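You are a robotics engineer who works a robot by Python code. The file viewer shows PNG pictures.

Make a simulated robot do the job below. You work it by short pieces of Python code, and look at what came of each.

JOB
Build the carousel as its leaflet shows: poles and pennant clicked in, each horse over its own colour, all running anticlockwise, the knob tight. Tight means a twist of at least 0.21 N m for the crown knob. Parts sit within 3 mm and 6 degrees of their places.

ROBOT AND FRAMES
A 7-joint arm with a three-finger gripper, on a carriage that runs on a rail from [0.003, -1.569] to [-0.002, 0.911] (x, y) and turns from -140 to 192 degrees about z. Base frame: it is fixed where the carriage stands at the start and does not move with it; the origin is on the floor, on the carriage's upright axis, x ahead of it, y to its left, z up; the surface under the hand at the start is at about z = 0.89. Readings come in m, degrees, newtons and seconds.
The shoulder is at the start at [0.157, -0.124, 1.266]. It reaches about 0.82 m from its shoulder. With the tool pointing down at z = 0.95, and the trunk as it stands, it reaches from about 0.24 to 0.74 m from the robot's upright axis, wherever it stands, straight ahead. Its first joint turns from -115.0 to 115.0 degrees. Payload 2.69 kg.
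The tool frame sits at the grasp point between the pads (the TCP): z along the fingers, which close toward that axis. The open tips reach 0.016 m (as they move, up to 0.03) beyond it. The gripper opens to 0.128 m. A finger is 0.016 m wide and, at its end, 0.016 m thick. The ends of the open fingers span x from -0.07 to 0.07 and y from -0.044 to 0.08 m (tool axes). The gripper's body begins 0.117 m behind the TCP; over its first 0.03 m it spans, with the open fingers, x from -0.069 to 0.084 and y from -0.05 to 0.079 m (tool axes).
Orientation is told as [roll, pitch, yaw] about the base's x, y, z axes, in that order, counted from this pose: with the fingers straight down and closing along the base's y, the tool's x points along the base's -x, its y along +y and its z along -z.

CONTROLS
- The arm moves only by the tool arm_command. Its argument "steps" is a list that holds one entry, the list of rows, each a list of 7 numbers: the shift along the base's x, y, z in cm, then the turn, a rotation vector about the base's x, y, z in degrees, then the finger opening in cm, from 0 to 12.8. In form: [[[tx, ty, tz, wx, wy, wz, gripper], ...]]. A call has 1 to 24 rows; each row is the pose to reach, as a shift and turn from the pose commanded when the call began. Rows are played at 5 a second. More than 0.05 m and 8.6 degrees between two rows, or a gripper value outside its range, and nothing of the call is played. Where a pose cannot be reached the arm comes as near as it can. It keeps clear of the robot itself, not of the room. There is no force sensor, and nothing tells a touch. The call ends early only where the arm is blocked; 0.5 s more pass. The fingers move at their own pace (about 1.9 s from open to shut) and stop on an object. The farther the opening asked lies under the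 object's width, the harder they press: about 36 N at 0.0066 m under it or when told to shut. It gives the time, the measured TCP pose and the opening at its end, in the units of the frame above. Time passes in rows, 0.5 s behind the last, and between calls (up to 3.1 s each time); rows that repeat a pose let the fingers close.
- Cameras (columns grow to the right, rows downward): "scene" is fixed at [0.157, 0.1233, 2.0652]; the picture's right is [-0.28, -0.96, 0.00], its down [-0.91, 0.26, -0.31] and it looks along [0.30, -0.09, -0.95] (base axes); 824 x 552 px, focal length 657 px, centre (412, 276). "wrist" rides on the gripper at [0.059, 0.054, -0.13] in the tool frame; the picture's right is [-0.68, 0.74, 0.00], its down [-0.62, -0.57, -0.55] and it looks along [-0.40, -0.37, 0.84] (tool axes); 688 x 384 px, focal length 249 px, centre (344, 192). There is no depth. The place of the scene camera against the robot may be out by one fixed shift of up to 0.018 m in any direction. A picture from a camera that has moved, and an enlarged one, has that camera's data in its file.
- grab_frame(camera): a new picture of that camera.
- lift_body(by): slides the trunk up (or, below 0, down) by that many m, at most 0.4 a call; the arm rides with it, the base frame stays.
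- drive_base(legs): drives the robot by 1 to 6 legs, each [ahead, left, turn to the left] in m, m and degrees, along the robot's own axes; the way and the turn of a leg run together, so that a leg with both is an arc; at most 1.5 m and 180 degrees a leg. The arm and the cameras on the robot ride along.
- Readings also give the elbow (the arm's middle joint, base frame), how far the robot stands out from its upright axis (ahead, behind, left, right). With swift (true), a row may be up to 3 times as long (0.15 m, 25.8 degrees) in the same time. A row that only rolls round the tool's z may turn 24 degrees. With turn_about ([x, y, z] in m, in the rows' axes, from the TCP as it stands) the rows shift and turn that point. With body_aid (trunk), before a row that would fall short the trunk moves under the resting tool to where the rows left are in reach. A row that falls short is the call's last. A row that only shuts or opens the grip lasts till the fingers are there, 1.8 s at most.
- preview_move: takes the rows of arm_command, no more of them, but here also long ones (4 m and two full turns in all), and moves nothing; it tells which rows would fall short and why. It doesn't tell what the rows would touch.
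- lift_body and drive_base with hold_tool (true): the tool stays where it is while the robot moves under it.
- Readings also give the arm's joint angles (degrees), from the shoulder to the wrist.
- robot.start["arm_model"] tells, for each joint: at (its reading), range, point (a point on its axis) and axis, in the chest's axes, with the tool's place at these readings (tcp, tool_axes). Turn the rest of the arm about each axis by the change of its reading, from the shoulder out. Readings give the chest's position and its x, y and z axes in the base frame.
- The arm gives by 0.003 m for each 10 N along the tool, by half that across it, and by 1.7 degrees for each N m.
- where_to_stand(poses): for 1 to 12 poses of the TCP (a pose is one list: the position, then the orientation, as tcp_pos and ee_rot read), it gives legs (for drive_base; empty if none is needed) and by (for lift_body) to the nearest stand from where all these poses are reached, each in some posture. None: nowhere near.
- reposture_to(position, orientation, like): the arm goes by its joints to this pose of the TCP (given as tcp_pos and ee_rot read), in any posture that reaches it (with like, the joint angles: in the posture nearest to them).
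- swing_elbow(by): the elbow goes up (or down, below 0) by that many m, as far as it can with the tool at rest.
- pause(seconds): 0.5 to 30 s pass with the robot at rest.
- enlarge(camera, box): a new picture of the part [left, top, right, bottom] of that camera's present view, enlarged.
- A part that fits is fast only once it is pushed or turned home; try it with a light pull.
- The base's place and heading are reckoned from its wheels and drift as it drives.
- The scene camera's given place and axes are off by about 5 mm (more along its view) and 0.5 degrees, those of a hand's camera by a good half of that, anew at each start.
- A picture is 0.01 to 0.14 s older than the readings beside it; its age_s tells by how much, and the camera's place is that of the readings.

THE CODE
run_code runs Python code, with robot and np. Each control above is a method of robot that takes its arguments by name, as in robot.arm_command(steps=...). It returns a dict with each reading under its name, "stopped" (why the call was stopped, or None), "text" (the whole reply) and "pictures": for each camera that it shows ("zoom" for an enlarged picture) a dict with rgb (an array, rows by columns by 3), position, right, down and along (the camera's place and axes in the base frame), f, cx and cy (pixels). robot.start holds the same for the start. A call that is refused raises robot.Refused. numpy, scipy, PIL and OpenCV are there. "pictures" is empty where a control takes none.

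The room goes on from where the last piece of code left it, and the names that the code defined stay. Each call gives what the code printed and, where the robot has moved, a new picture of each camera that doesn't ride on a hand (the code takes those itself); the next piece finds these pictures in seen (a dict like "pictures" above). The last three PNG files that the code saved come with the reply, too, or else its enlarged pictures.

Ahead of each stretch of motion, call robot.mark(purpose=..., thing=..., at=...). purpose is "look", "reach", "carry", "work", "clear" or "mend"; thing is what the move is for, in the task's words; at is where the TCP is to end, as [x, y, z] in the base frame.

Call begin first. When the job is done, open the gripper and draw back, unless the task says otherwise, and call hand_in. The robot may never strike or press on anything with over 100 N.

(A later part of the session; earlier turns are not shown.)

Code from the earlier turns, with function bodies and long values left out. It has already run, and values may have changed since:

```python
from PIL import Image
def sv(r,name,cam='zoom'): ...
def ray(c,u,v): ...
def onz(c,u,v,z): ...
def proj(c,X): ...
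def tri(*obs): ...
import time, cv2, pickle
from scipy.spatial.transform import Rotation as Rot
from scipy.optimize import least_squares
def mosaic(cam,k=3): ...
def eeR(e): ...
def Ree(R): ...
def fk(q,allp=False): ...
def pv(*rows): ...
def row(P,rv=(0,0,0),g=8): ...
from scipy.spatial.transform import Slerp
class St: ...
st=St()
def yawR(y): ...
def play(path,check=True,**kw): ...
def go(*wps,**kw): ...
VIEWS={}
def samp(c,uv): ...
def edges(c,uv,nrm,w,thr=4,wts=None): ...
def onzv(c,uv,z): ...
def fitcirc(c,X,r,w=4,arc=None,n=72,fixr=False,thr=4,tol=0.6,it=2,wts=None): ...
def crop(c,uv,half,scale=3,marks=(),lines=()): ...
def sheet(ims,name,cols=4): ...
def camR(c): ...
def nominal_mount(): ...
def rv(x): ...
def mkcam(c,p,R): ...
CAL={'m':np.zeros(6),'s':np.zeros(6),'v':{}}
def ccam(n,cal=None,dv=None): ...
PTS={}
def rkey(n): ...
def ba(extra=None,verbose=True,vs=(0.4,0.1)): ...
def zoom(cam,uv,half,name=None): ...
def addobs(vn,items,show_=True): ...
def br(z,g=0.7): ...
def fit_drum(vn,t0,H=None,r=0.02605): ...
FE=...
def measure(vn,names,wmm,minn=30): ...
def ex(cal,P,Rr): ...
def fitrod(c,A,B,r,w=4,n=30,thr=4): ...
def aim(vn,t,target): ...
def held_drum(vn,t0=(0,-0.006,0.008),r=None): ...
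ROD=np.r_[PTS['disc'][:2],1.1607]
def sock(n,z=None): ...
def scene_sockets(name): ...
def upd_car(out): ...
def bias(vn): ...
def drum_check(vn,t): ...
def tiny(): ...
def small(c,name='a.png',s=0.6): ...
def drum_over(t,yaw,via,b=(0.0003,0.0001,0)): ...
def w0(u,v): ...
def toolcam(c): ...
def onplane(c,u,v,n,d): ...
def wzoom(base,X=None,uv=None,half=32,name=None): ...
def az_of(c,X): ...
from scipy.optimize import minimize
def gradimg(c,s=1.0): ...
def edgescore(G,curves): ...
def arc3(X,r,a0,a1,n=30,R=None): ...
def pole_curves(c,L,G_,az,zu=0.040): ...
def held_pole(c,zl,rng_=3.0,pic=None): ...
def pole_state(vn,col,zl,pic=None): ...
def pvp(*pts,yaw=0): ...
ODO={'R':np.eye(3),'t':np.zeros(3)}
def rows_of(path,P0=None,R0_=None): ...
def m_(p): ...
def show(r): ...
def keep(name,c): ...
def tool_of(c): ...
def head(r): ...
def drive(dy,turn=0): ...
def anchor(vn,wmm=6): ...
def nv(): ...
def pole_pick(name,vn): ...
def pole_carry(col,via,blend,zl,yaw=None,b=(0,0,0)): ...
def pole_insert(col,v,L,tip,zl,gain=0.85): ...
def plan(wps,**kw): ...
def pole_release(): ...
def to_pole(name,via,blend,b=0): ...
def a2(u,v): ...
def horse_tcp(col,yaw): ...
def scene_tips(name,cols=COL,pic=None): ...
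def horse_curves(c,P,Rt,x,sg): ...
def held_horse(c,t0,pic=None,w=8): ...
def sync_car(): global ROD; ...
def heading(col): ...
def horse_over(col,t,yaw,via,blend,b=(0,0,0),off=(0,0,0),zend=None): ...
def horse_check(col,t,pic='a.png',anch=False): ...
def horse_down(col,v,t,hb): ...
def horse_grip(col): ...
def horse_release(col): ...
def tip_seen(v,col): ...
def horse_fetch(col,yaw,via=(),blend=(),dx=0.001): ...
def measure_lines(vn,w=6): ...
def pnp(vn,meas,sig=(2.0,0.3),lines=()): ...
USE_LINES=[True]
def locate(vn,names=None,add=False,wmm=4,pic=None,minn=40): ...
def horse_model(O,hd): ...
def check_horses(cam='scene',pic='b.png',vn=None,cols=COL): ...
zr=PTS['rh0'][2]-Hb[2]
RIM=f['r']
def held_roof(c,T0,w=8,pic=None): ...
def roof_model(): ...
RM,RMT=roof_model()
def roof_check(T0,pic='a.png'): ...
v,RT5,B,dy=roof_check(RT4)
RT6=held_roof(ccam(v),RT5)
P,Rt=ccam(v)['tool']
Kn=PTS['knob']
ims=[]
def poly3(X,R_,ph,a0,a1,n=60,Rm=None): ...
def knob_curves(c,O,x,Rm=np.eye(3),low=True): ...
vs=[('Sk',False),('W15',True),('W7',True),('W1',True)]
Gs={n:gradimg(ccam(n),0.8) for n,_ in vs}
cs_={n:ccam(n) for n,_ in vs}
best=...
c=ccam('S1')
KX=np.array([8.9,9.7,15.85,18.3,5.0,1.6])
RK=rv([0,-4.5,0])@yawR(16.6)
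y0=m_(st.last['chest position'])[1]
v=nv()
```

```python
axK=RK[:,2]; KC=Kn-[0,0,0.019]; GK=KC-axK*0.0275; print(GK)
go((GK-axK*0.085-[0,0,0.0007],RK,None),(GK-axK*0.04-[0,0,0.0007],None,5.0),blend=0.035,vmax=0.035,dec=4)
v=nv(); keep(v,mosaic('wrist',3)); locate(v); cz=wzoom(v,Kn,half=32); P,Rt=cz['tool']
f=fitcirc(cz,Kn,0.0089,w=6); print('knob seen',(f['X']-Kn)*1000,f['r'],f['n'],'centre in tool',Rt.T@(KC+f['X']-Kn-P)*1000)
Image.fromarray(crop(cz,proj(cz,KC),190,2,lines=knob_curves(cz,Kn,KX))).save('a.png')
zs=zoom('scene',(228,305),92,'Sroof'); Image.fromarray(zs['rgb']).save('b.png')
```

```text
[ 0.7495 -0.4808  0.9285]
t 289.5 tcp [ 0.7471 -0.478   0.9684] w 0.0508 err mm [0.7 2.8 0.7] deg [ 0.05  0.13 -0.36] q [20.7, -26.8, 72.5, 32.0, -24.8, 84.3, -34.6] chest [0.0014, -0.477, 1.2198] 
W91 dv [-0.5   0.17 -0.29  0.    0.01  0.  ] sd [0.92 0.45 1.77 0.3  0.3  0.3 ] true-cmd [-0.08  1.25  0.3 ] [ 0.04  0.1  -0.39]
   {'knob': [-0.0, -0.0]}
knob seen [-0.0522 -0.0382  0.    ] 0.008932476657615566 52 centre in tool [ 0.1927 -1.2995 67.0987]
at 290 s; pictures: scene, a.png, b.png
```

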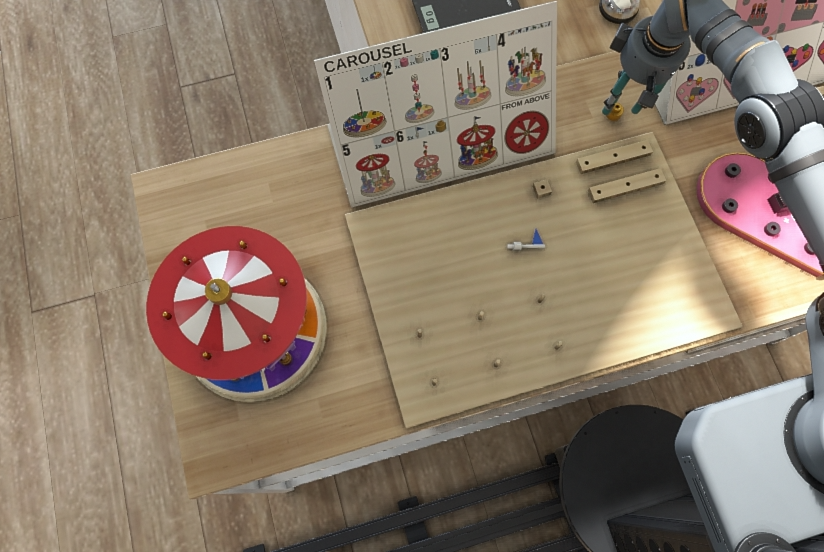

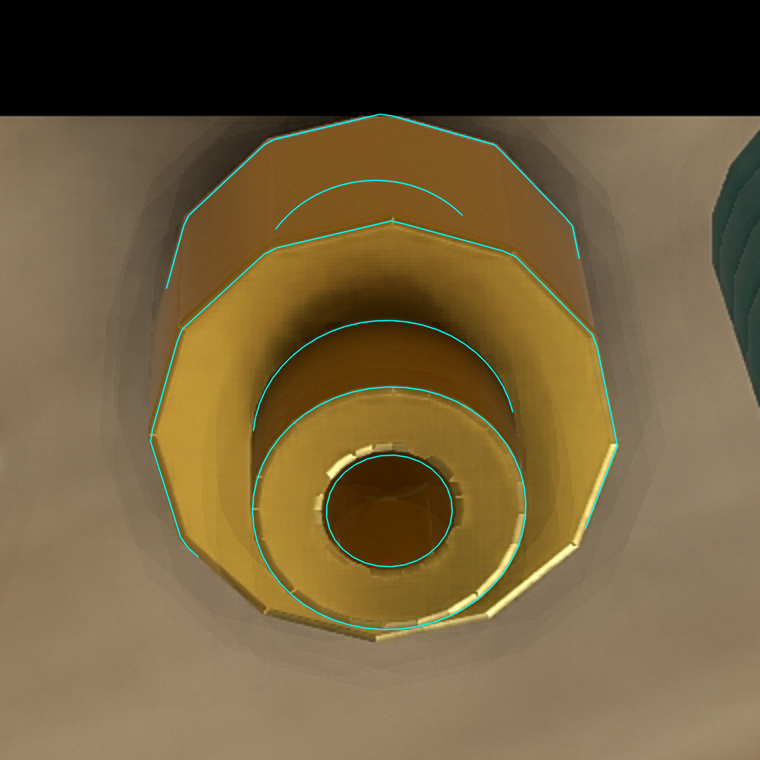

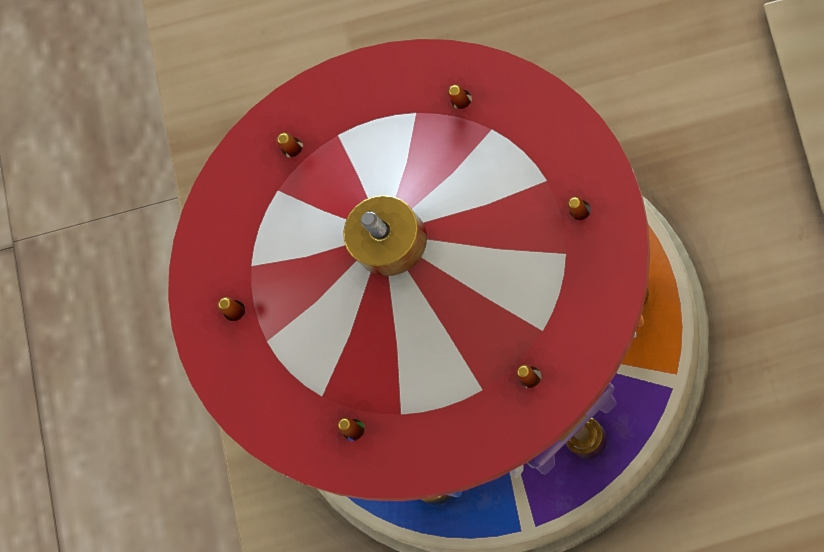

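```python
Pn=GK-[0,0.0011,0.0003]
p=plan([(Pn-axK*0.02,None,None),(Pn,None,4.6)],vmax=0.013,blend=0.012); p.append((p[-1][0],p[-1][1],2.2)); r=play(p)
def held_knob(c,T0,pic='a.png',hide=True):
    """T0=(top centre in tool, knob axes in tool, z up the knob); edge fit of the 6-dof pose"""
    P,Rt=c['tool']; t,Rr=T0
    def cur(x):
        return knob_curves(c,P+Rt@(t+x[:3]/1000),KX,Rt@rv(x[3:])@Rr,low=False)
    x=np.zeros(6)
    for s,st_ in((4,1.0),(2,0.5),(1,0.2)):
        G=gradimg(c,s); o=minimize(lambda x:-edgescore(G,cur(x))+1e-3*(x**2).sum(),x,method='Nelder-Mead',options=dict(initial_simplex=x+np.r_[np.zeros((1,6)),np.diag([1,1,1,2.5,2.5,3.])*st_],maxfev=900,xatol=0.01,fatol=1e-4)); x=o.x
    t=t+x[:3]/1000; Rr=rv(x[3:])@Rr; up=Rt@Rr[:,2]
    print('knob top in tool',np.round(t*1000,2),'axis in tool deg',np.round(np.degrees(Rr[:2,2]),2),'lean in map',np.round(np.degrees(up[:2]),2),'spin change',round(x[5],2),'score',round(-o.fun,2))
    if pic: Image.fromarray(crop(c,proj(c,P+Rt@(t-Rr[:,2]*0.012)),230,1.7,lines=knob_curves(c,P+Rt@t,KX,Rt@Rr,low=False))).save(pic)
    return t,Rr
v=nv(); keep(v,mosaic('wrist',3)); FE.pop('knob'); locate(v); cz=wzoom(v,KC+[0,0,0.005],half=40); P,Rt=cz['tool']
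KT=held_knob(cz,(Rt.T@(Kn-P),Rt.T.copy()))
```

```text
t 292.2 tcp [ 0.7498 -0.4805  0.9293] w 0.0303 err mm [0.3 1.4 1.1] deg [-0.04  0.1  -0.37] q [19.8, -25.5, 77.6, 30.5, -23.2, 79.8, -33.2] chest [0.0014, -0.477, 1.2197] 
W92 dv [0. 0. 0. 0. 0. 0.] sd [2.  2.  2.  0.3 0.3 0.3] true-cmd [0.24 1.12 0.55] [-0.05  0.06 -0.35]
   {}
knob top in tool [-0.45  1.3   8.23] axis in tool deg [-2.72 -0.6 ] lean in map [-1.66  0.27] spin change -0.52 score 3.51
at 292 s; pictures: scene, a.png
```

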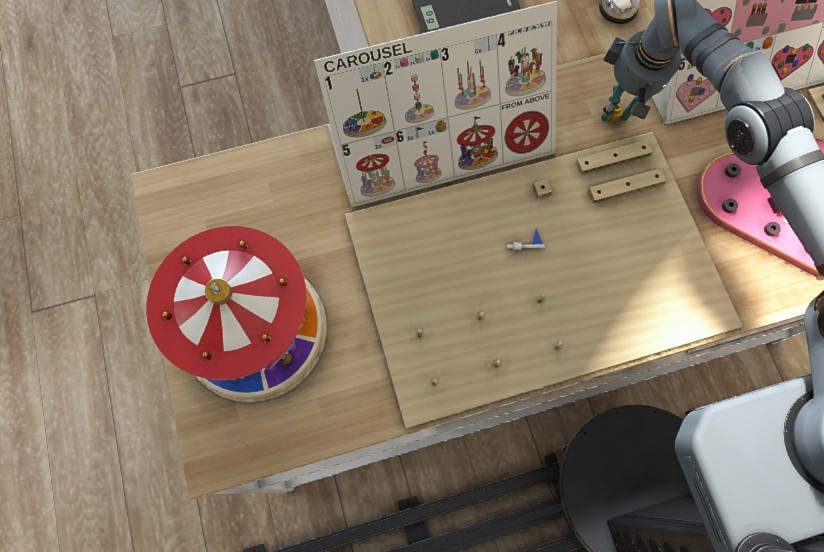

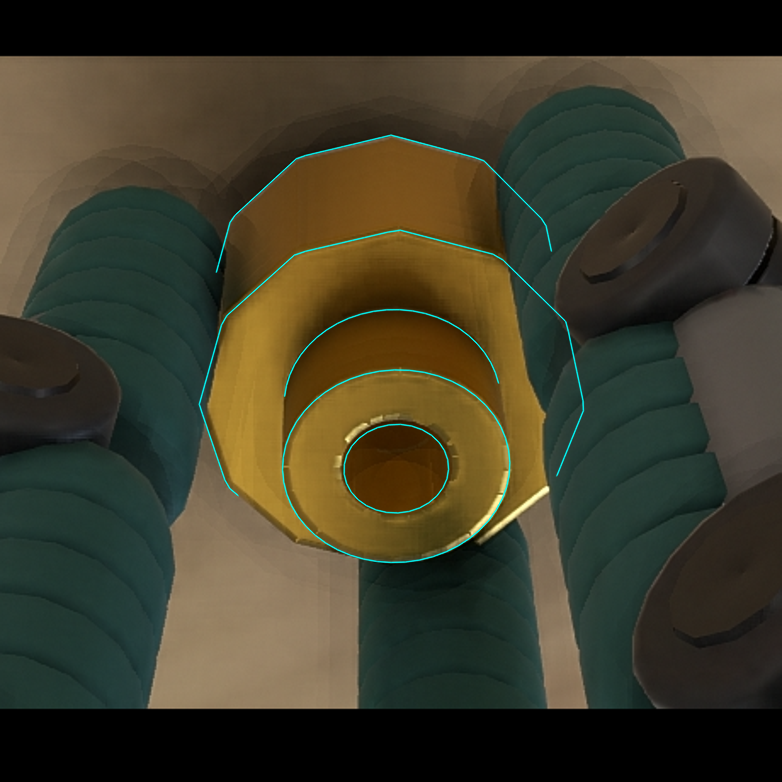

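```python
c=ccam('W89'); P,Rt=c['tool']; RO=P+Rt@RT6[0]; RO[2]=1.142; RW=rv([0,0,0.92])
cs=ccam('Sroof'); f=fitcirc(cs,RO+[0,0,zr],RIM,w=4,n=300,fixr=True); print('rim',(f['X'][:2]-ROD[:2])*1000,f['n']); 
g=fitcirc(cs,ROD,0.003,w=3); print('rod',(g['X']-ROD)*1000,g['r'],g['n']); h=fitcirc(cs,RO,0.0178,w=3); print('hub',(h['X'][:2]-ROD[:2])*1000,h['r'],(RO-ROD)*1000)
def upright(Rr,psi):
    """tool orientation with yaw psi that holds the knob's axis vertical"""
    R_=yawR(psi); u=R_@Rr[:,2]; a=np.cross(u,[0,0,1.]); return Rot.from_rotvec(a/np.linalg.norm(a)*np.arcsin(np.linalg.norm(a))).as_matrix()@R_
KH=0.033
def knob_bottom(T): return T[0]-T[1][:,2]*KH
R1=upright(KT[1],160); dy=0.60; E=ROD+[0,0,0.036]-R1@knob_bottom(KT); print(E)
robot.mark(purpose='carry',thing='crown knob',at=[E[0],E[1],1.19])
go((st.P-axK*0.07,None,None),([0.62,-0.39,1.13],rv([0,-2,0])@yawR(80),None),(E-[0,dy,0],R1,None),blend=[0.03,0.08])
drive(dy)
def locate_roof(vn,w=12):
    sg=np.array(VIEWS[vn].get('sig',[2,2,2,.3,.3,.3])); X=RO+RM@RW.T; X2=RO+(RM+RMT*1e-3)@RW.T; d=CAL['v'].get(vn,np.zeros(6))
    for w_ in(w,w,4,2):
        c=ccam(vn,dv=d); uv=proj(c,X); tg=proj(c,X2)-uv; nr=np.stack([tg[:,1],-tg[:,0]],1); nr/=np.linalg.norm(nr,axis=1)[:,None]; p,ok=edges(c,uv,nr,w_,thr=5)
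        ok&=(X-c['position'])@c['along']>0.02
        o=least_squares(lambda d:np.r_[((proj(ccam(vn,dv=d),X[ok])-p[ok])*nr[ok]).sum(1)/0.5,d/sg],d,loss='cauchy'); d=o.x
    CAL['v'][vn]=d; P,Rt=ccam(vn)['tool']; cm=VIEWS[vn]['cmd']
    print(vn,'roof dv',np.round(d,2),'true-cmd',np.round((P-cm[0])*1000,2),np.round(Rot.from_matrix(Rt@cm[1].T).as_rotvec(degrees=True),3),'inl',(np.abs(o.fun[:-6])<2).sum(),'of',ok.sum())
USE_LINES[0]=False
v=nv(); c=keep(v,mosaic('wrist',3)); c['free']=False; c['sig']=[8,8,2,.15,.15,.6]; locate_roof(v,25)
c=ccam(v); im=c['rgb'].copy()
for q in proj(c,RO+RM@RW.T):
    if np.abs(q).max()<4000: cv2.circle(im,(int(q[0]),int(q[1])),2,(0,255,0),-1)
Image.fromarray(cv2.resize(im,None,fx=0.6,fy=0.6,interpolation=cv2.INTER_AREA)).save('b.png')
P,Rt=c['tool']; cz=wzoom(v,P+Rt@np.array([0,0,0.035]),half=44); KT=held_knob(cz,KT); print('bottom - rod',(P+Rt@knob_bottom(KT)-ROD)*1000)
```

```text
rim [-0.8631 -0.7727] 227
rod [0.0137 0.2601 0.    ] 0.0029787770715054337 55
hub [-1.2495 -0.6   ] 0.017679052066522438 [ -0.6394  -0.5703 -17.6588]
[0.5166 0.3127 1.2369]
t 297.1 tcp [ 0.5175 -0.2853  1.2389] w 0.0303 err mm [1.  1.9 2. ] deg [-0.1   0.02 -0.43] q [14.5, -50.1, 25.8, 59.0, -37.5, 118.5, -163.9] chest [0.0006, -0.4773, 1.2182] 
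t 300.5 tcp [0.5167 0.3082 1.2377] w 0.0303 err mm [ 0.2  0.7 -0.3] deg [ 0.18 -0.09 -0.44] q [14.6, -50.1, 25.8, 59.0, -37.4, 118.5, -163.9] chest [0.0, 0.1183, 1.2193] 
base [0.0011, 0.1175, -0.5] chest heading -0.275
W93 roof dv [-0.11  1.85  0.15 -0.41 -0.01 -0.08] true-cmd [-0.07  3.03 -0.2 ] [-0.276 -0.074 -0.605] inl 203 of 254
knob top in tool [-0.94  0.86  9.2 ] axis in tool deg [-3.43 -1.17] lean in map [-0.53  1.06] spin change 0.95 score 3.61
bottom - rod [-0.1956 -2.2752 35.9659]
at 301 s; pictures: scene, b.png, a.png
```

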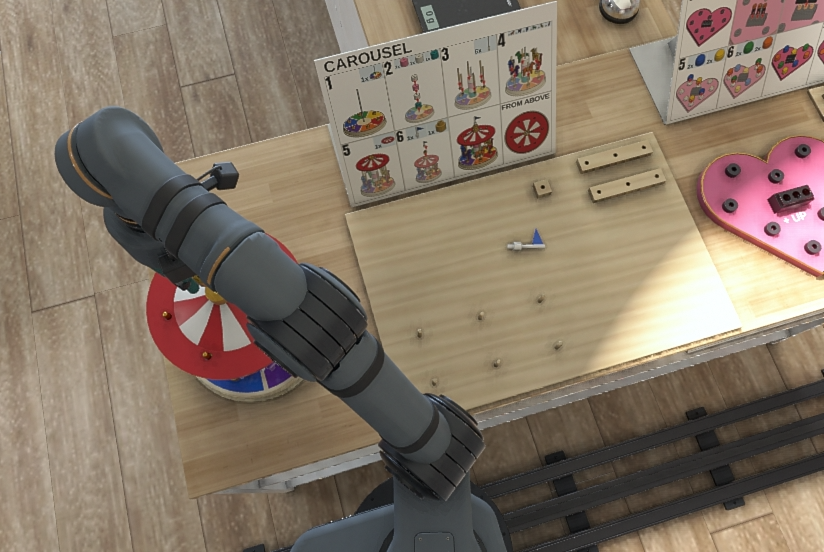

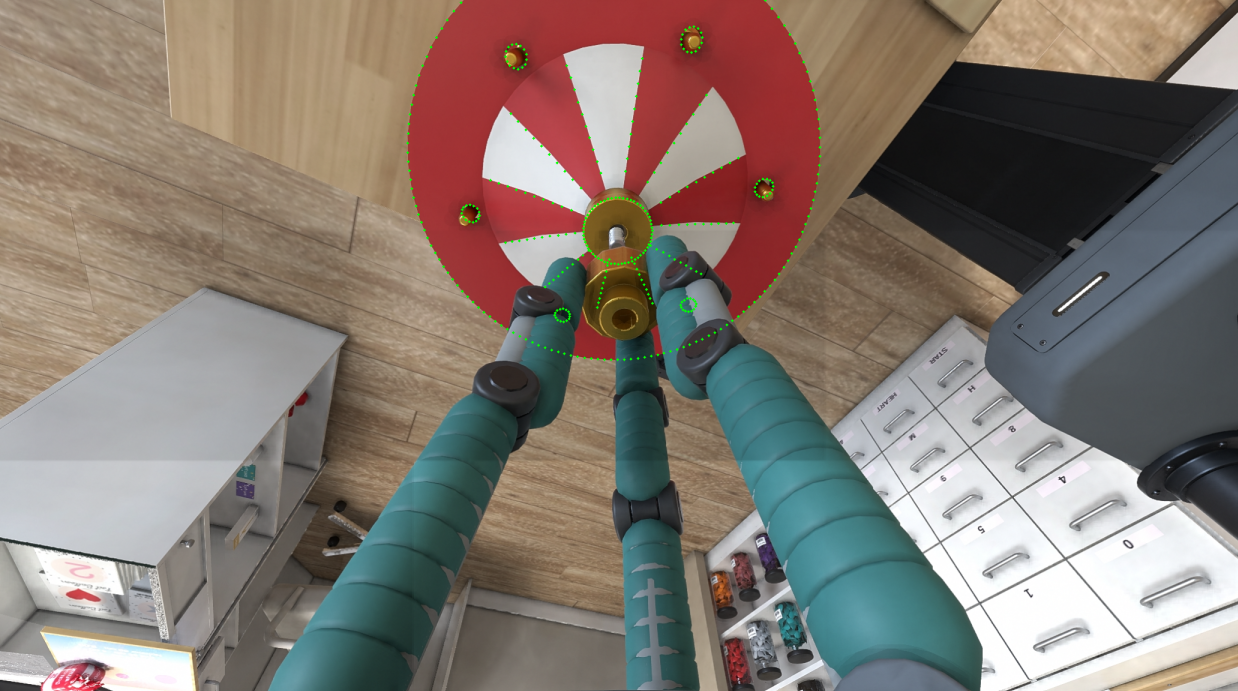

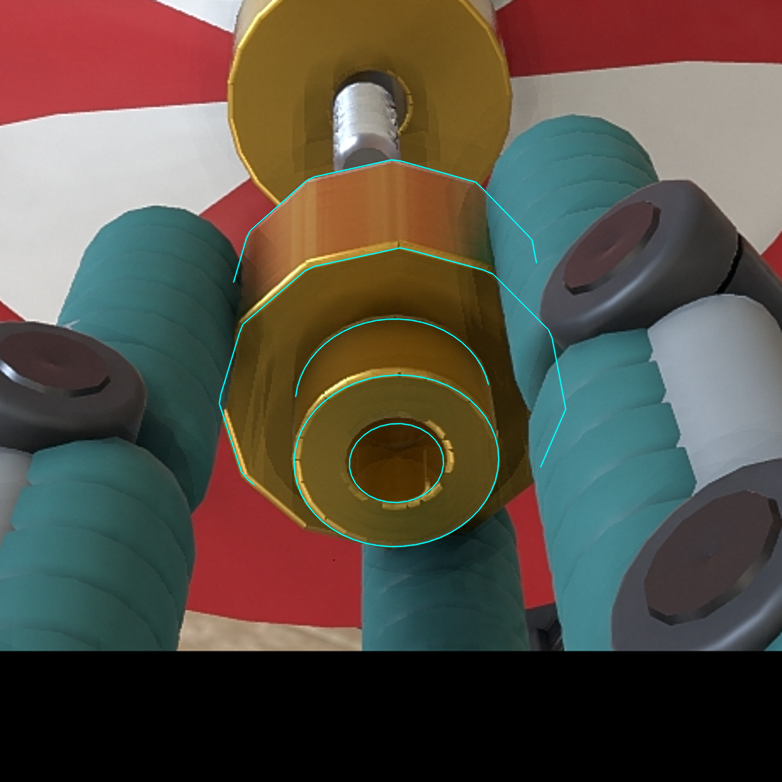

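```python
import inspect
print(st.P,st.g,Ree(st.R),KT,KX,KH,ROD,RO, ODO)
print({k:v for k,v in st.last.items() if k not in('pictures','arm_model')})
c=ccam('W93'); Image.fromarray(c['rgb']).save('a.png'); tiny()
```

```text
[0.5165 0.3075 1.238 ] 2.2 [ -0.5958  -2.7192 159.9167] (array([-0.0009,  0.0009,  0.0092]), array([[-0.956 , -0.2871, -0.0598],
       [-0.2864,  0.9579, -0.0203],
       [ 0.0631, -0.0023, -0.998 ]])) [ 8.9   9.7  15.85 18.3   5.    1.6 ] 0.033 [0.5153 0.3119 1.1597] [0.5147 0.3113 1.142 ] {'R': array([[ 1.    ,  0.0003,  0.    ],
       [-0.0003,  1.    ,  0.    ],
       [ 0.    ,  0.    ,  1.    ]]), 't': array([0.0013, 0.0002, 0.    ])}
{'stopped': None, 'text': 'time_s: 300.5\ntcp_pos: [0.5153, 0.3081, 1.2377]\nee_rot: [-0.8, -2.7, 159.5]\ngrip_width: 0.0303\njoint angles: [14.6, -50.1, 25.8, 59.0, -37.4, 118.5, -163.9]\nelbow: [0.3393, 0.1679, 1.4623]\ntrunk travel left (down, up): [-0.835, 0.155]\nrobot x, y, heading: [0.0011, 0.1175, -0.5]\nstands out: [0.586, 0.219, 1.003, 1.899]\nchest position: [0.0, 0.1183, 1.2193]\nchest axes: [[1.0, -0.0048, 0.0], [0.0048, 1.0, 0.0009], [0.0, -0.0009, 1.0]]', 'time_s': 300.5, 'tcp_pos': [0.5153, 0.3081, 1.2377], 'ee_rot': [-0.8, -2.7, 159.5], 'grip_width': 0.0303, 'joint angles': [14.6, -50.1, 25.8, 59.0, -37.4, 118.5, -163.9], 'elbow': [0.3393, 0.1679, 1.4623], 'trunk travel left (down, up)': [-0.835, 0.155], 'robot x, y, heading': [0.0011, 0.1175, -0.5], 'stands out': [0.586, 0.219, 1.003, 1.899], 'chest position': [0.0, 0.1183, 1.2193], 'chest axes': [[1.0, -0.0048, 0.0], [0.0048, 1.0, 0.0009], [0.0, -0.0009, 1.0]]}
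at 301 s; pictures: none, as the robot has not moved
```

View /workdir/runs/start0/a.png

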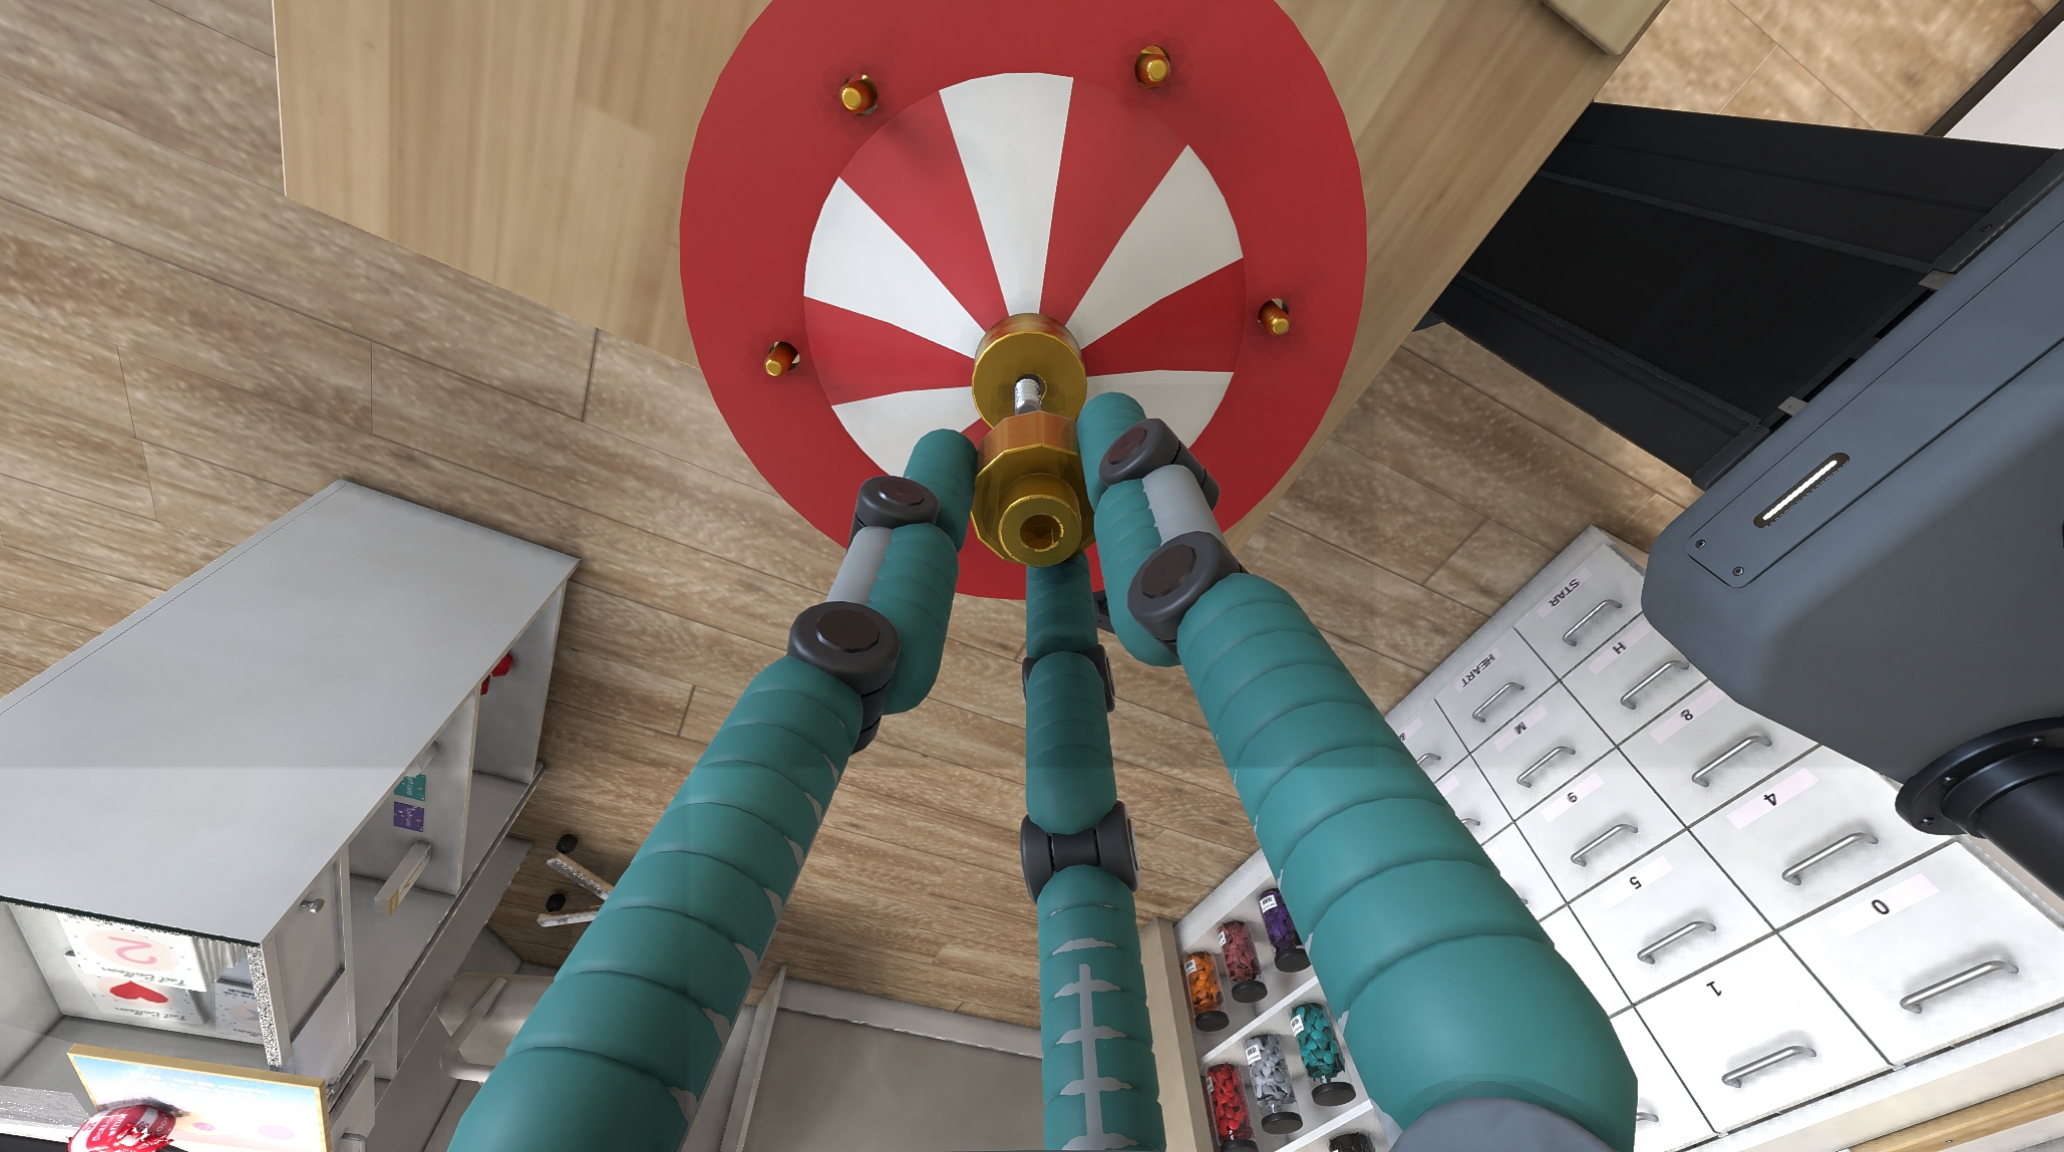

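```python
vn='W93'; c=VIEWS[vn]; d=CAL['v'][vn]; P0,_=c['_tool']; Q=rv([0,0,d[5]]); t=P0+np.r_[d[:2]/1000,0]-Q@P0
ODO['R']=Q@ODO['R']; ODO['t']=Q@ODO['t']+t
P,Rt=ccam(vn)['tool']; st.P=np.r_[P[:2],st.P[2]]; st.R=Q@st.R; c['cmd']=(st.P.copy(),st.R.copy(),st.g)
print('true-cmd',np.round((P-st.P)*1000,2),np.round(Rot.from_matrix(Rt@st.R.T).as_rotvec(degrees=True),2))
BR=Rt@st.R.T; BP=P-st.P
Rd=upright(KT[1],161); Rd=Slerp([0,1],Rot.from_matrix([rv([0,0,1.5])@Rt,Rd]))(0.75).as_matrix()
kb=knob_bottom(KT); Pd=ROD+[0,0,0.002]-Rd@kb
Pc=Pd-BP; Rc=BR.T@Rd
print(Pc,Ree(Rc),'lean',np.degrees((Rd@KT[1][:,2])[:2]))
robot.mark(purpose='carry',thing='crown knob',at=[float(x) for x in np.round(Pc,4)])
go((Pc+[0,0,0.015],Rc,None),(Pc,Rc,None),vmax=0.015,blend=0.008)
vn=nv(); c=keep(vn,mosaic('wrist',3)); locate_roof(vn); cz=wzoom(vn,ccam(vn)['tool'][0]+ccam(vn)['tool'][1]@KT[0]-[0,0,0.012],half=40)
KT2=held_knob(cz,KT); P,Rt=ccam(vn)['tool']; print('bottom-rod',np.round((P+Rt@knob_bottom(KT2)-ROD)*1000,2),np.round((P+Rt@knob_bottom(KT)-ROD)*1000,2))
Image.fromarray(cz['rgb']).save('b.png')
```

```text
true-cmd [ 0.   0.  -0.2] [-0.28 -0.07 -0.52]
[0.5169 0.3122 1.204 ] [ -1.2037  -3.3686 161.5132] lean [-0.1409  0.2614]
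t 302.0 tcp [0.5168 0.3142 1.2037] w 0.0303 err mm [-0.1  2.  -0.3] deg [ 0.04  0.13 -0.81] q [19.3, -55.4, 27.5, 64.6, -31.0, 108.0, -159.6] chest [-0.0005, 0.12, 1.2179] 
W94 roof dv [ 0.57 -1.05  0.04 -0.13 -0.04  0.02] true-cmd [ 0.61  0.02 -0.01] [-0.078  0.073 -0.7  ] inl 188 of 228
knob top in tool [-0.93  0.71  9.33] axis in tool deg [-3.28 -1.57] lean in map [0.28 0.39] spin change -0.73 score 3.75
bottom-rod [0.39 0.13 2.07] [0.5  0.17 2.19]
at 302 s; pictures: scene, a.png, b.png
```

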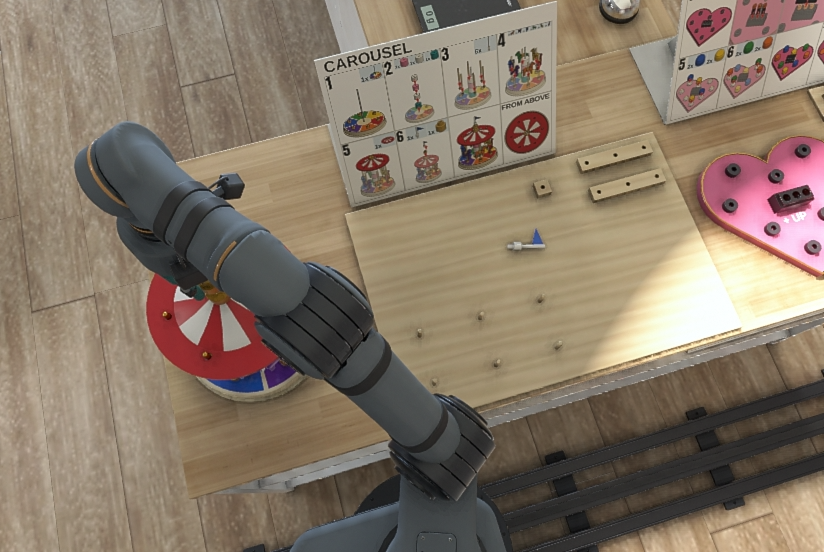

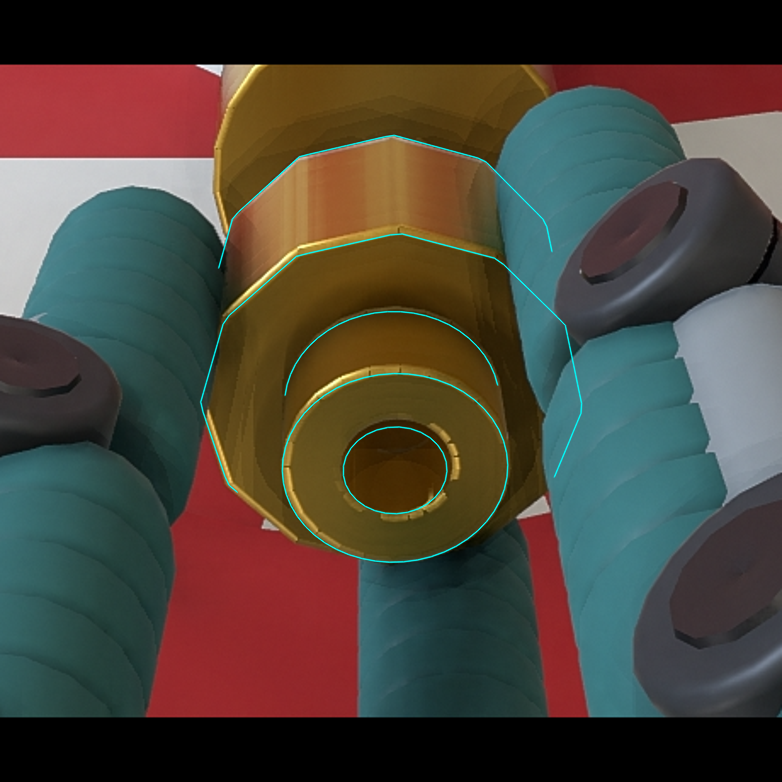

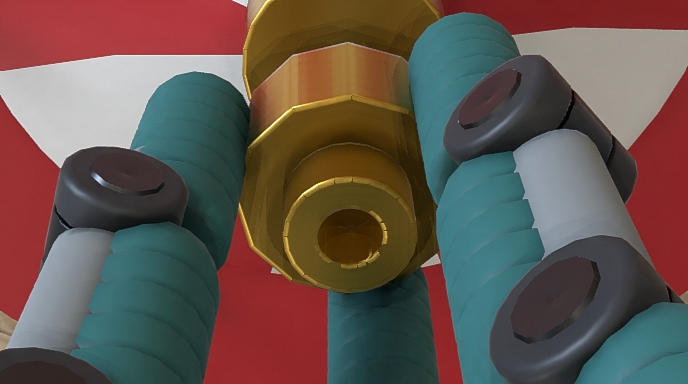

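```python
KT=((KT[0]+KT2[0])/2,Slerp([0,1],Rot.from_matrix([KT[1],KT2[1]]))(0.5).as_matrix())
Pc=st.P+[-0.0004,-0.0001,-0.0045]
robot.mark(purpose='carry',thing='crown knob',at=[float(x) for x in np.round(Pc,4)])
go((Pc,None,None),vmax=0.003,acc=1,dec=1)
def kview(fit=True,pic=None):
    vn=nv(); c=keep(vn,mosaic('wrist',3)); c['free']=False; locate_roof(vn); P,Rt=ccam(vn)['tool']
    global KT2,cz
    if fit:
        cz=wzoom(vn,P+Rt@KT[0]-[0,0,0.012],half=40); KT2=held_knob(cz,KT,pic=pic)
        print('bottom-rod (fit, prior)',np.round((P+Rt@knob_bottom(KT2)-ROD)*1000,2),np.round((P+Rt@knob_bottom(KT)-ROD)*1000,2))
    return vn
kview(); tiny()
```

```text
t 302.7 tcp [0.5173 0.3132 1.1995] w 0.0303 err mm [ 0.8  1.1 -0. ] deg [ 0.07  0.22 -0.81] q [19.9, -56.1, 27.6, 65.4, -30.3, 106.7, -158.9] chest [-0.0005, 0.1201, 1.2179] 
W95 roof dv [-0.06 -1.16  0.31 -0.13 -0.07  0.07] true-cmd [0.26 0.02 0.58] [-0.091  0.108 -0.723] inl 188 of 228
knob top in tool [-1.03  0.87  9.33] axis in tool deg [-3.6  -0.93] lean in map [-0.2  -0.09] spin change 0.01 score 3.76
bottom-rod (fit, prior) [-0.23  0.18 -1.84] [-0.33  0.04 -1.78]
at 303 s; pictures: scene
```

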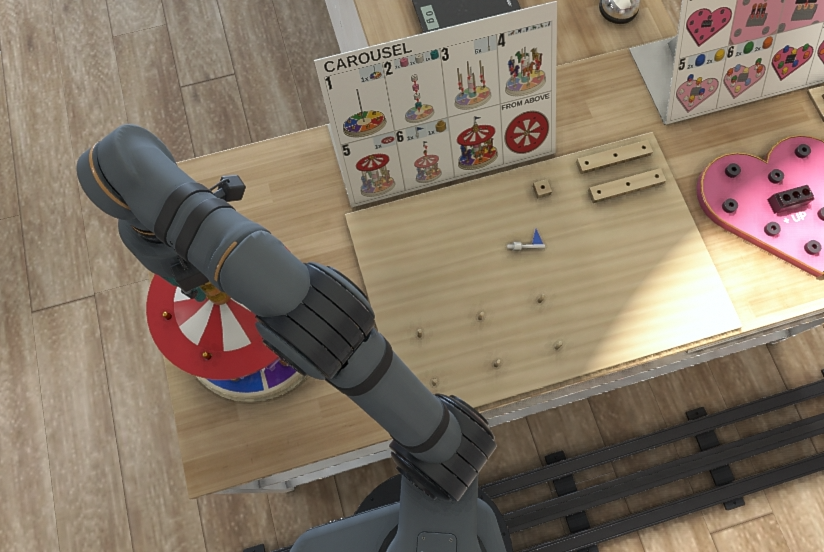

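```python
Pc=st.P+[0.0001,0,-0.003]
robot.mark(purpose='carry',thing='crown knob',at=[float(x) for x in np.round(Pc,4)])
go((Pc,None,None),vmax=0.003,acc=1,dec=1)
kview(); tiny()
```

```text
t 303.6 tcp [0.5166 0.3133 1.197 ] w 0.0303 err mm [0.  1.2 0.5] deg [ 0.07  0.22 -0.81] q [20.2, -56.6, 27.8, 65.9, -29.8, 105.7, -158.4] chest [-0.0006, 0.1201, 1.2179] 
W96 roof dv [ 0.22 -1.67 -0.83 -0.06 -0.11  0.08] true-cmd [ 0.27 -0.01  0.14] [-0.027  0.083 -0.702] inl 189 of 232
knob top in tool [-0.93  0.81  9.28] axis in tool deg [-3.27 -1.34] lean in map [0.22 0.13] spin change -0.4 score 3.78
bottom-rod (fit, prior) [-0.24  0.05 -5.23] [-0.19  0.06 -5.22]
at 304 s; pictures: scene
```

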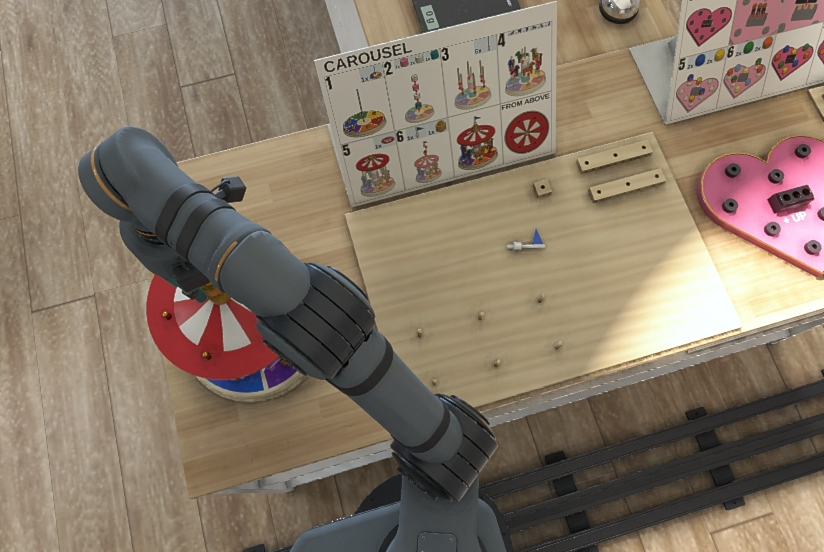

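```python
Pc=st.P+[0.0001,0,-0.004]
robot.mark(purpose='carry',thing='crown knob',at=[float(x) for x in np.round(Pc,4)])
go((Pc,None,None),vmax=0.003,acc=1,dec=1)
kview(); tiny()
```

```text
t 304.4 tcp [0.5167 0.3143 1.1926] w 0.0303 err mm [0.  2.2 0.1] deg [ 0.04  0.13 -0.71] q [20.7, -57.2, 28.0, 66.6, -29.3, 104.5, -157.7] chest [-0.0006, 0.1201, 1.2179] 
W97 roof dv [ 0.49 -2.4   0.41 -0.07 -0.06  0.02] true-cmd [0.11 0.24 0.42] [-0.058  0.072 -0.698] inl 182 of 226
knob top in tool [-0.87  0.84  9.15] axis in tool deg [-3.2  -1.35] lean in map [0.28 0.15] spin change -0.53 score 3.88
bottom-rod (fit, prior) [-0.28  0.24 -8.82] [-0.25  0.29 -8.94]
at 304 s; pictures: scene
```

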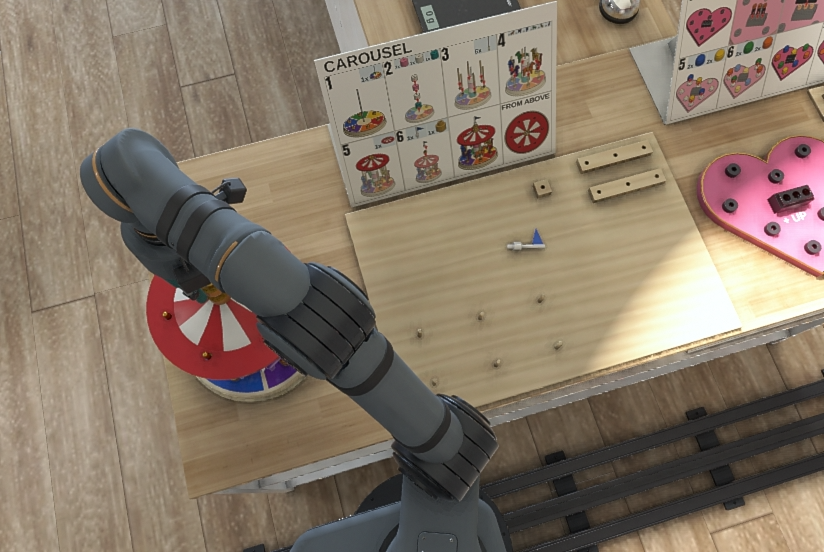

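```python
Pc=st.P+[0.0001,-0.0001,-0.004]
robot.mark(purpose='carry',thing='crown knob',at=[float(x) for x in np.round(Pc,4)])
go((Pc,None,None),vmax=0.003,acc=1,dec=1)
kview(); tiny()
```

```text
t 305.1 tcp [0.5155 0.3144 1.1902] w 0.0307 err mm [-1.3  2.4  1.7] deg [-0.06 -0.16 -0.71] q [21.1, -57.8, 28.0, 67.2, -28.9, 103.5, -157.1] chest [-0.001, 0.1204, 1.218] 
W98 roof dv [ 0.71 -1.56  0.27 -0.13  0.09  0.04] true-cmd [-0.4   0.63  1.29] [-0.179 -0.08  -0.764] inl 194 of 239
knob top in tool [-1.17  0.61  9.22] axis in tool deg [-4.46 -2.2 ] lean in map [-0.78  1.49] spin change -1.09 score 3.79
bottom-rod (fit, prior) [ -0.27   0.06 -12.  ] [ -0.55   0.49 -12.08]
at 305 s; pictures: scene
```

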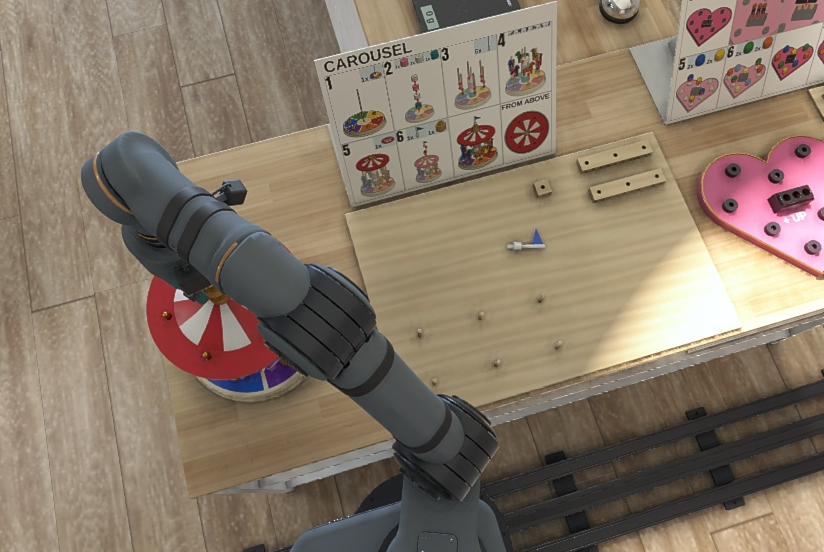

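```python
def screw(deg,dz,A,wmax=8.4,acc=1.5,dec=1.5,g=None):
    N=1
    while True:
        k=np.arange(N)+0.5; v=np.minimum(1,np.minimum(k/acc,(N-k)/dec))
        if v.sum()*wmax>=abs(deg): break
        N+=1
    s=np.cumsum(v)/v.sum(); out=[]
    for u in s:
        Q=rv([0,0,deg*u]); out.append((A+Q@(st.P-A)+[0,0,dz*u],Q@st.R,st.g if g is None else g))
    return out
A=st.P+st.R@knob_bottom(KT); print(A-ROD)
p=screw(-165,-0.0009,A); print(len(p))
robot.mark(purpose='work',thing='crown knob',at=[float(x) for x in np.round(p[-1][0],4)])
play(p)
kview(pic='a.png'); tiny()
```

```text
[-0.0002 -0.     -0.0134]
21
t 309.6 tcp [0.5155 0.3125 1.1888] w 0.0307 err mm [1.9 1.3 1.2] deg [ 0.21  0.06 -0.3 ] q [23.8, -65.6, 26.2, 70.3, -33.2, 98.4, 15.5] chest [-0.0007, 0.1207, 1.2178] 
W99 roof dv [-1.43 -2.23  0.1   0.1   0.09  1.5 ] true-cmd [ 0.35 -0.32  1.54] [0.243 0.152 1.2  ] inl 174 of 209
knob top in tool [-1.14  0.89  9.  ] axis in tool deg [-4.72 -1.12] lean in map [ 1.52 -0.21] spin change -0.04 score 3.85
bottom-rod (fit, prior) [ -0.59  -0.15 -12.44] [  0.02  -0.15 -12.73]
at 310 s; pictures: scene, a.png
```

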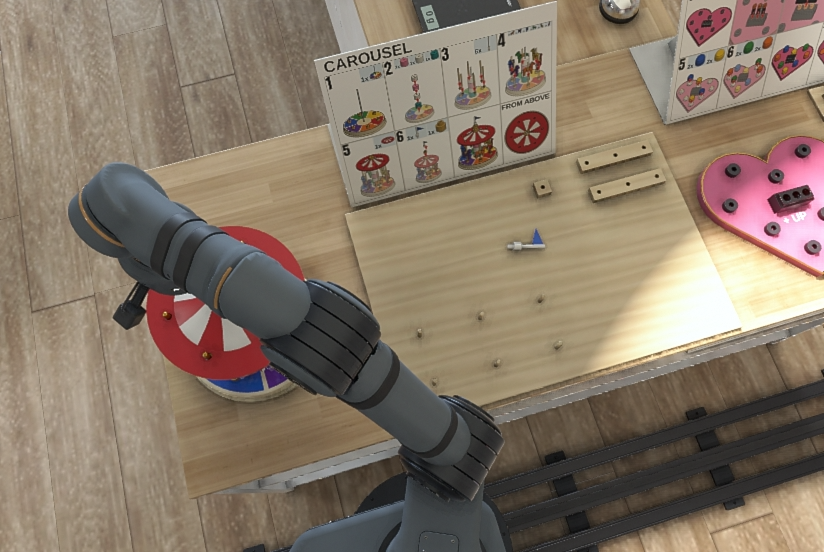

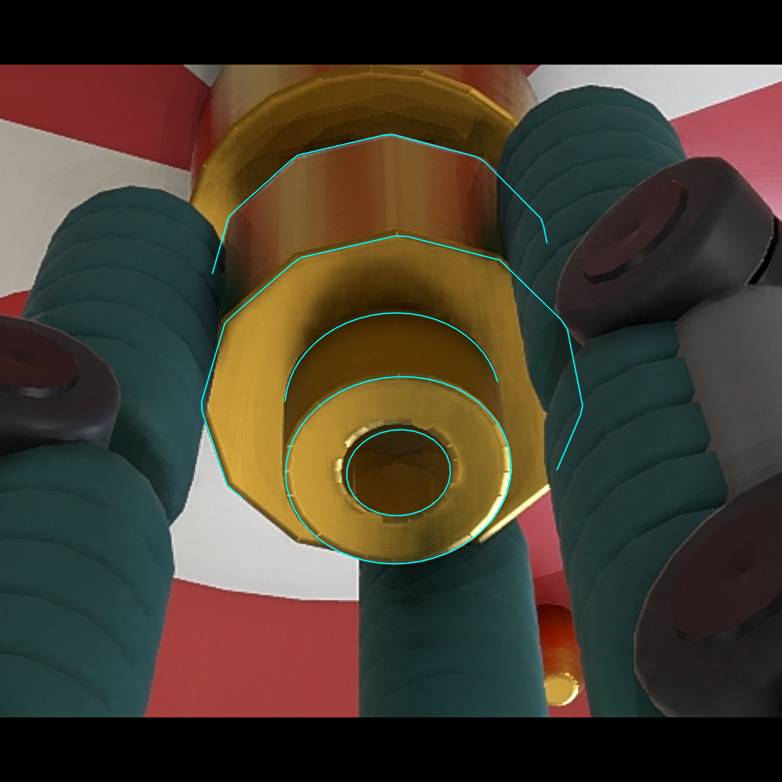

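```python
print([k for k in VIEWS if k[0]=='S'][-8:])
def overlay_roof(vn,name):
    c=ccam(vn); im=c['rgb'].copy(); uv=proj(c,RO+RM@RW.T) if False else proj(c,RO+RM@RW.T)
    for u in uv:
        if np.all(np.isfinite(u)) and abs(u).max()<5000: cv2.circle(im,(int(u[0]),int(u[1])),2,(0,255,255),-1)
    Image.fromarray(im[:760,500:1560]).save(name)
overlay_roof('W99','a.png'); overlay_roof('W98','b.png'); tiny()
```

```text
['S_blue', 'S_green', 'S_yellow', 'S_orange', 'Sh', 'Sr', 'Sk', 'Sroof']
at 310 s; pictures: a.png, b.png
```

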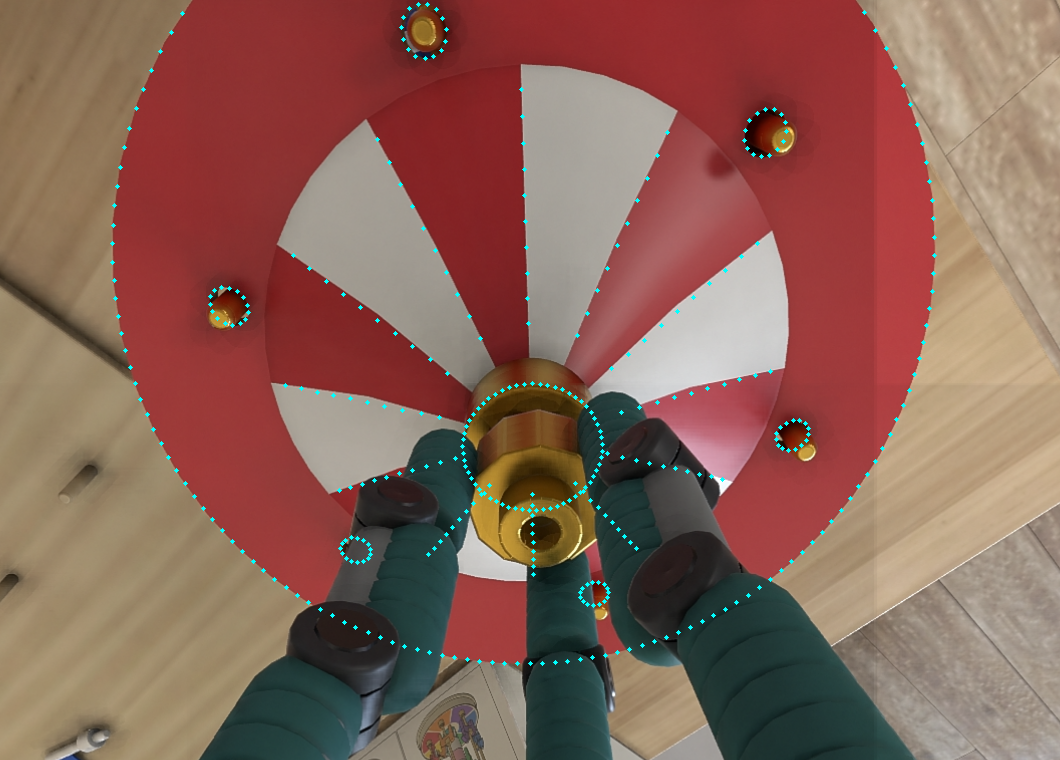

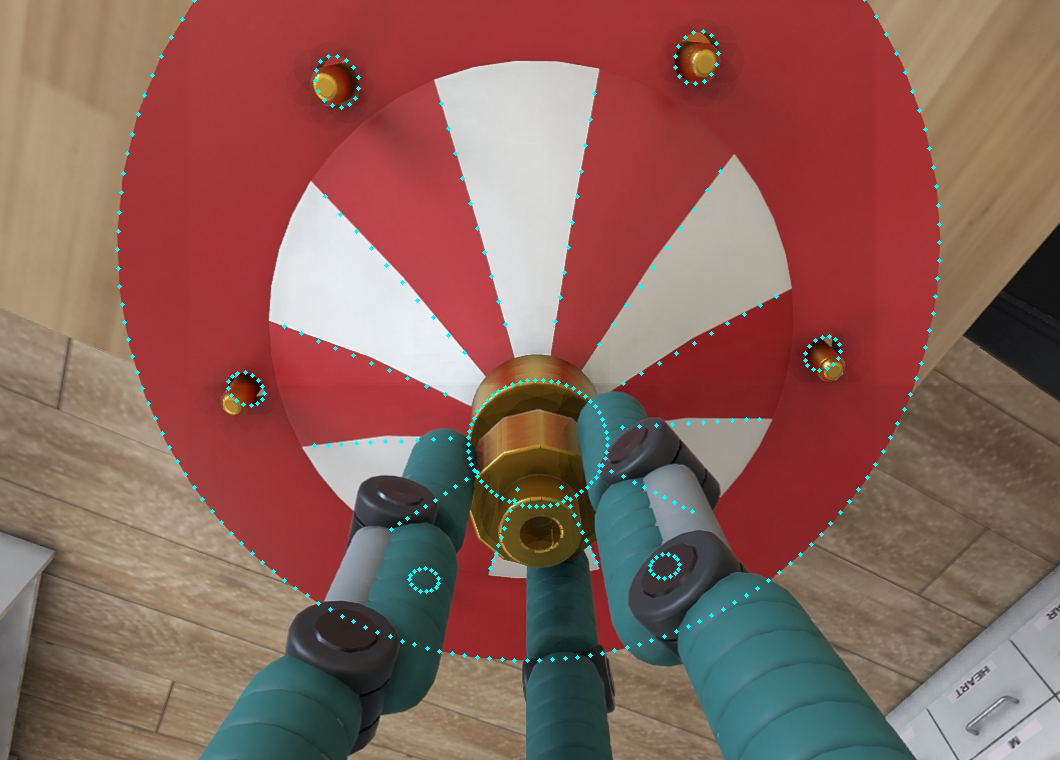

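```python
c0=VIEWS['Sroof']; print(c0['rgb'].shape,c0['f'],c0['cx'],c0['cy'])
def roof_scene(vn,pic=None,w=8):
    c=ccam(vn); x=np.zeros(3)
    def pts(x,M): return RO+np.r_[x[:2]/1000,0]+M@(rv([0,0,x[2]])@RW).T
    for w_ in (w,4,2):
        uv=proj(c,pts(x,RM)); tg=proj(c,pts(x,RM+RMT*1e-3))-uv; nr=np.stack([tg[:,1],-tg[:,0]],1); nr/=np.linalg.norm(nr,axis=1)[:,None]; p,ok=edges(c,uv,nr,w_,thr=6)
        o=least_squares(lambda x:((proj(c,pts(x,RM)[ok])-p[ok])*nr[ok]).sum(1)/0.5,x,loss='cauchy'); x=o.x
    print(vn,'roof dx,dy,dyaw',np.round(x,2),'inl',(abs(o.fun)<2).sum(),ok.sum())
    if pic:
        im=c['rgb'].copy()
        for u in proj(c,pts(x,RM)): cv2.circle(im,(int(u[0]),int(u[1])),1,(0,255,255),-1)
        Image.fromarray(im).save(pic)
    return x
roof_scene('Sroof','a.png')
zoom('scene',(228,315),92,'Sk1'); roof_scene('Sk1','b.png'); tiny()
```

```text
(552, 824, 3) 1967.3 964.8 189.1
Sroof roof dx,dy,dyaw [-0.27 -0.2   0.02] inl 287 347
Sk1 roof dx,dy,dyaw [-0.38 -0.44  0.12] inl 115 148
at 310 s; pictures: a.png, b.png
```

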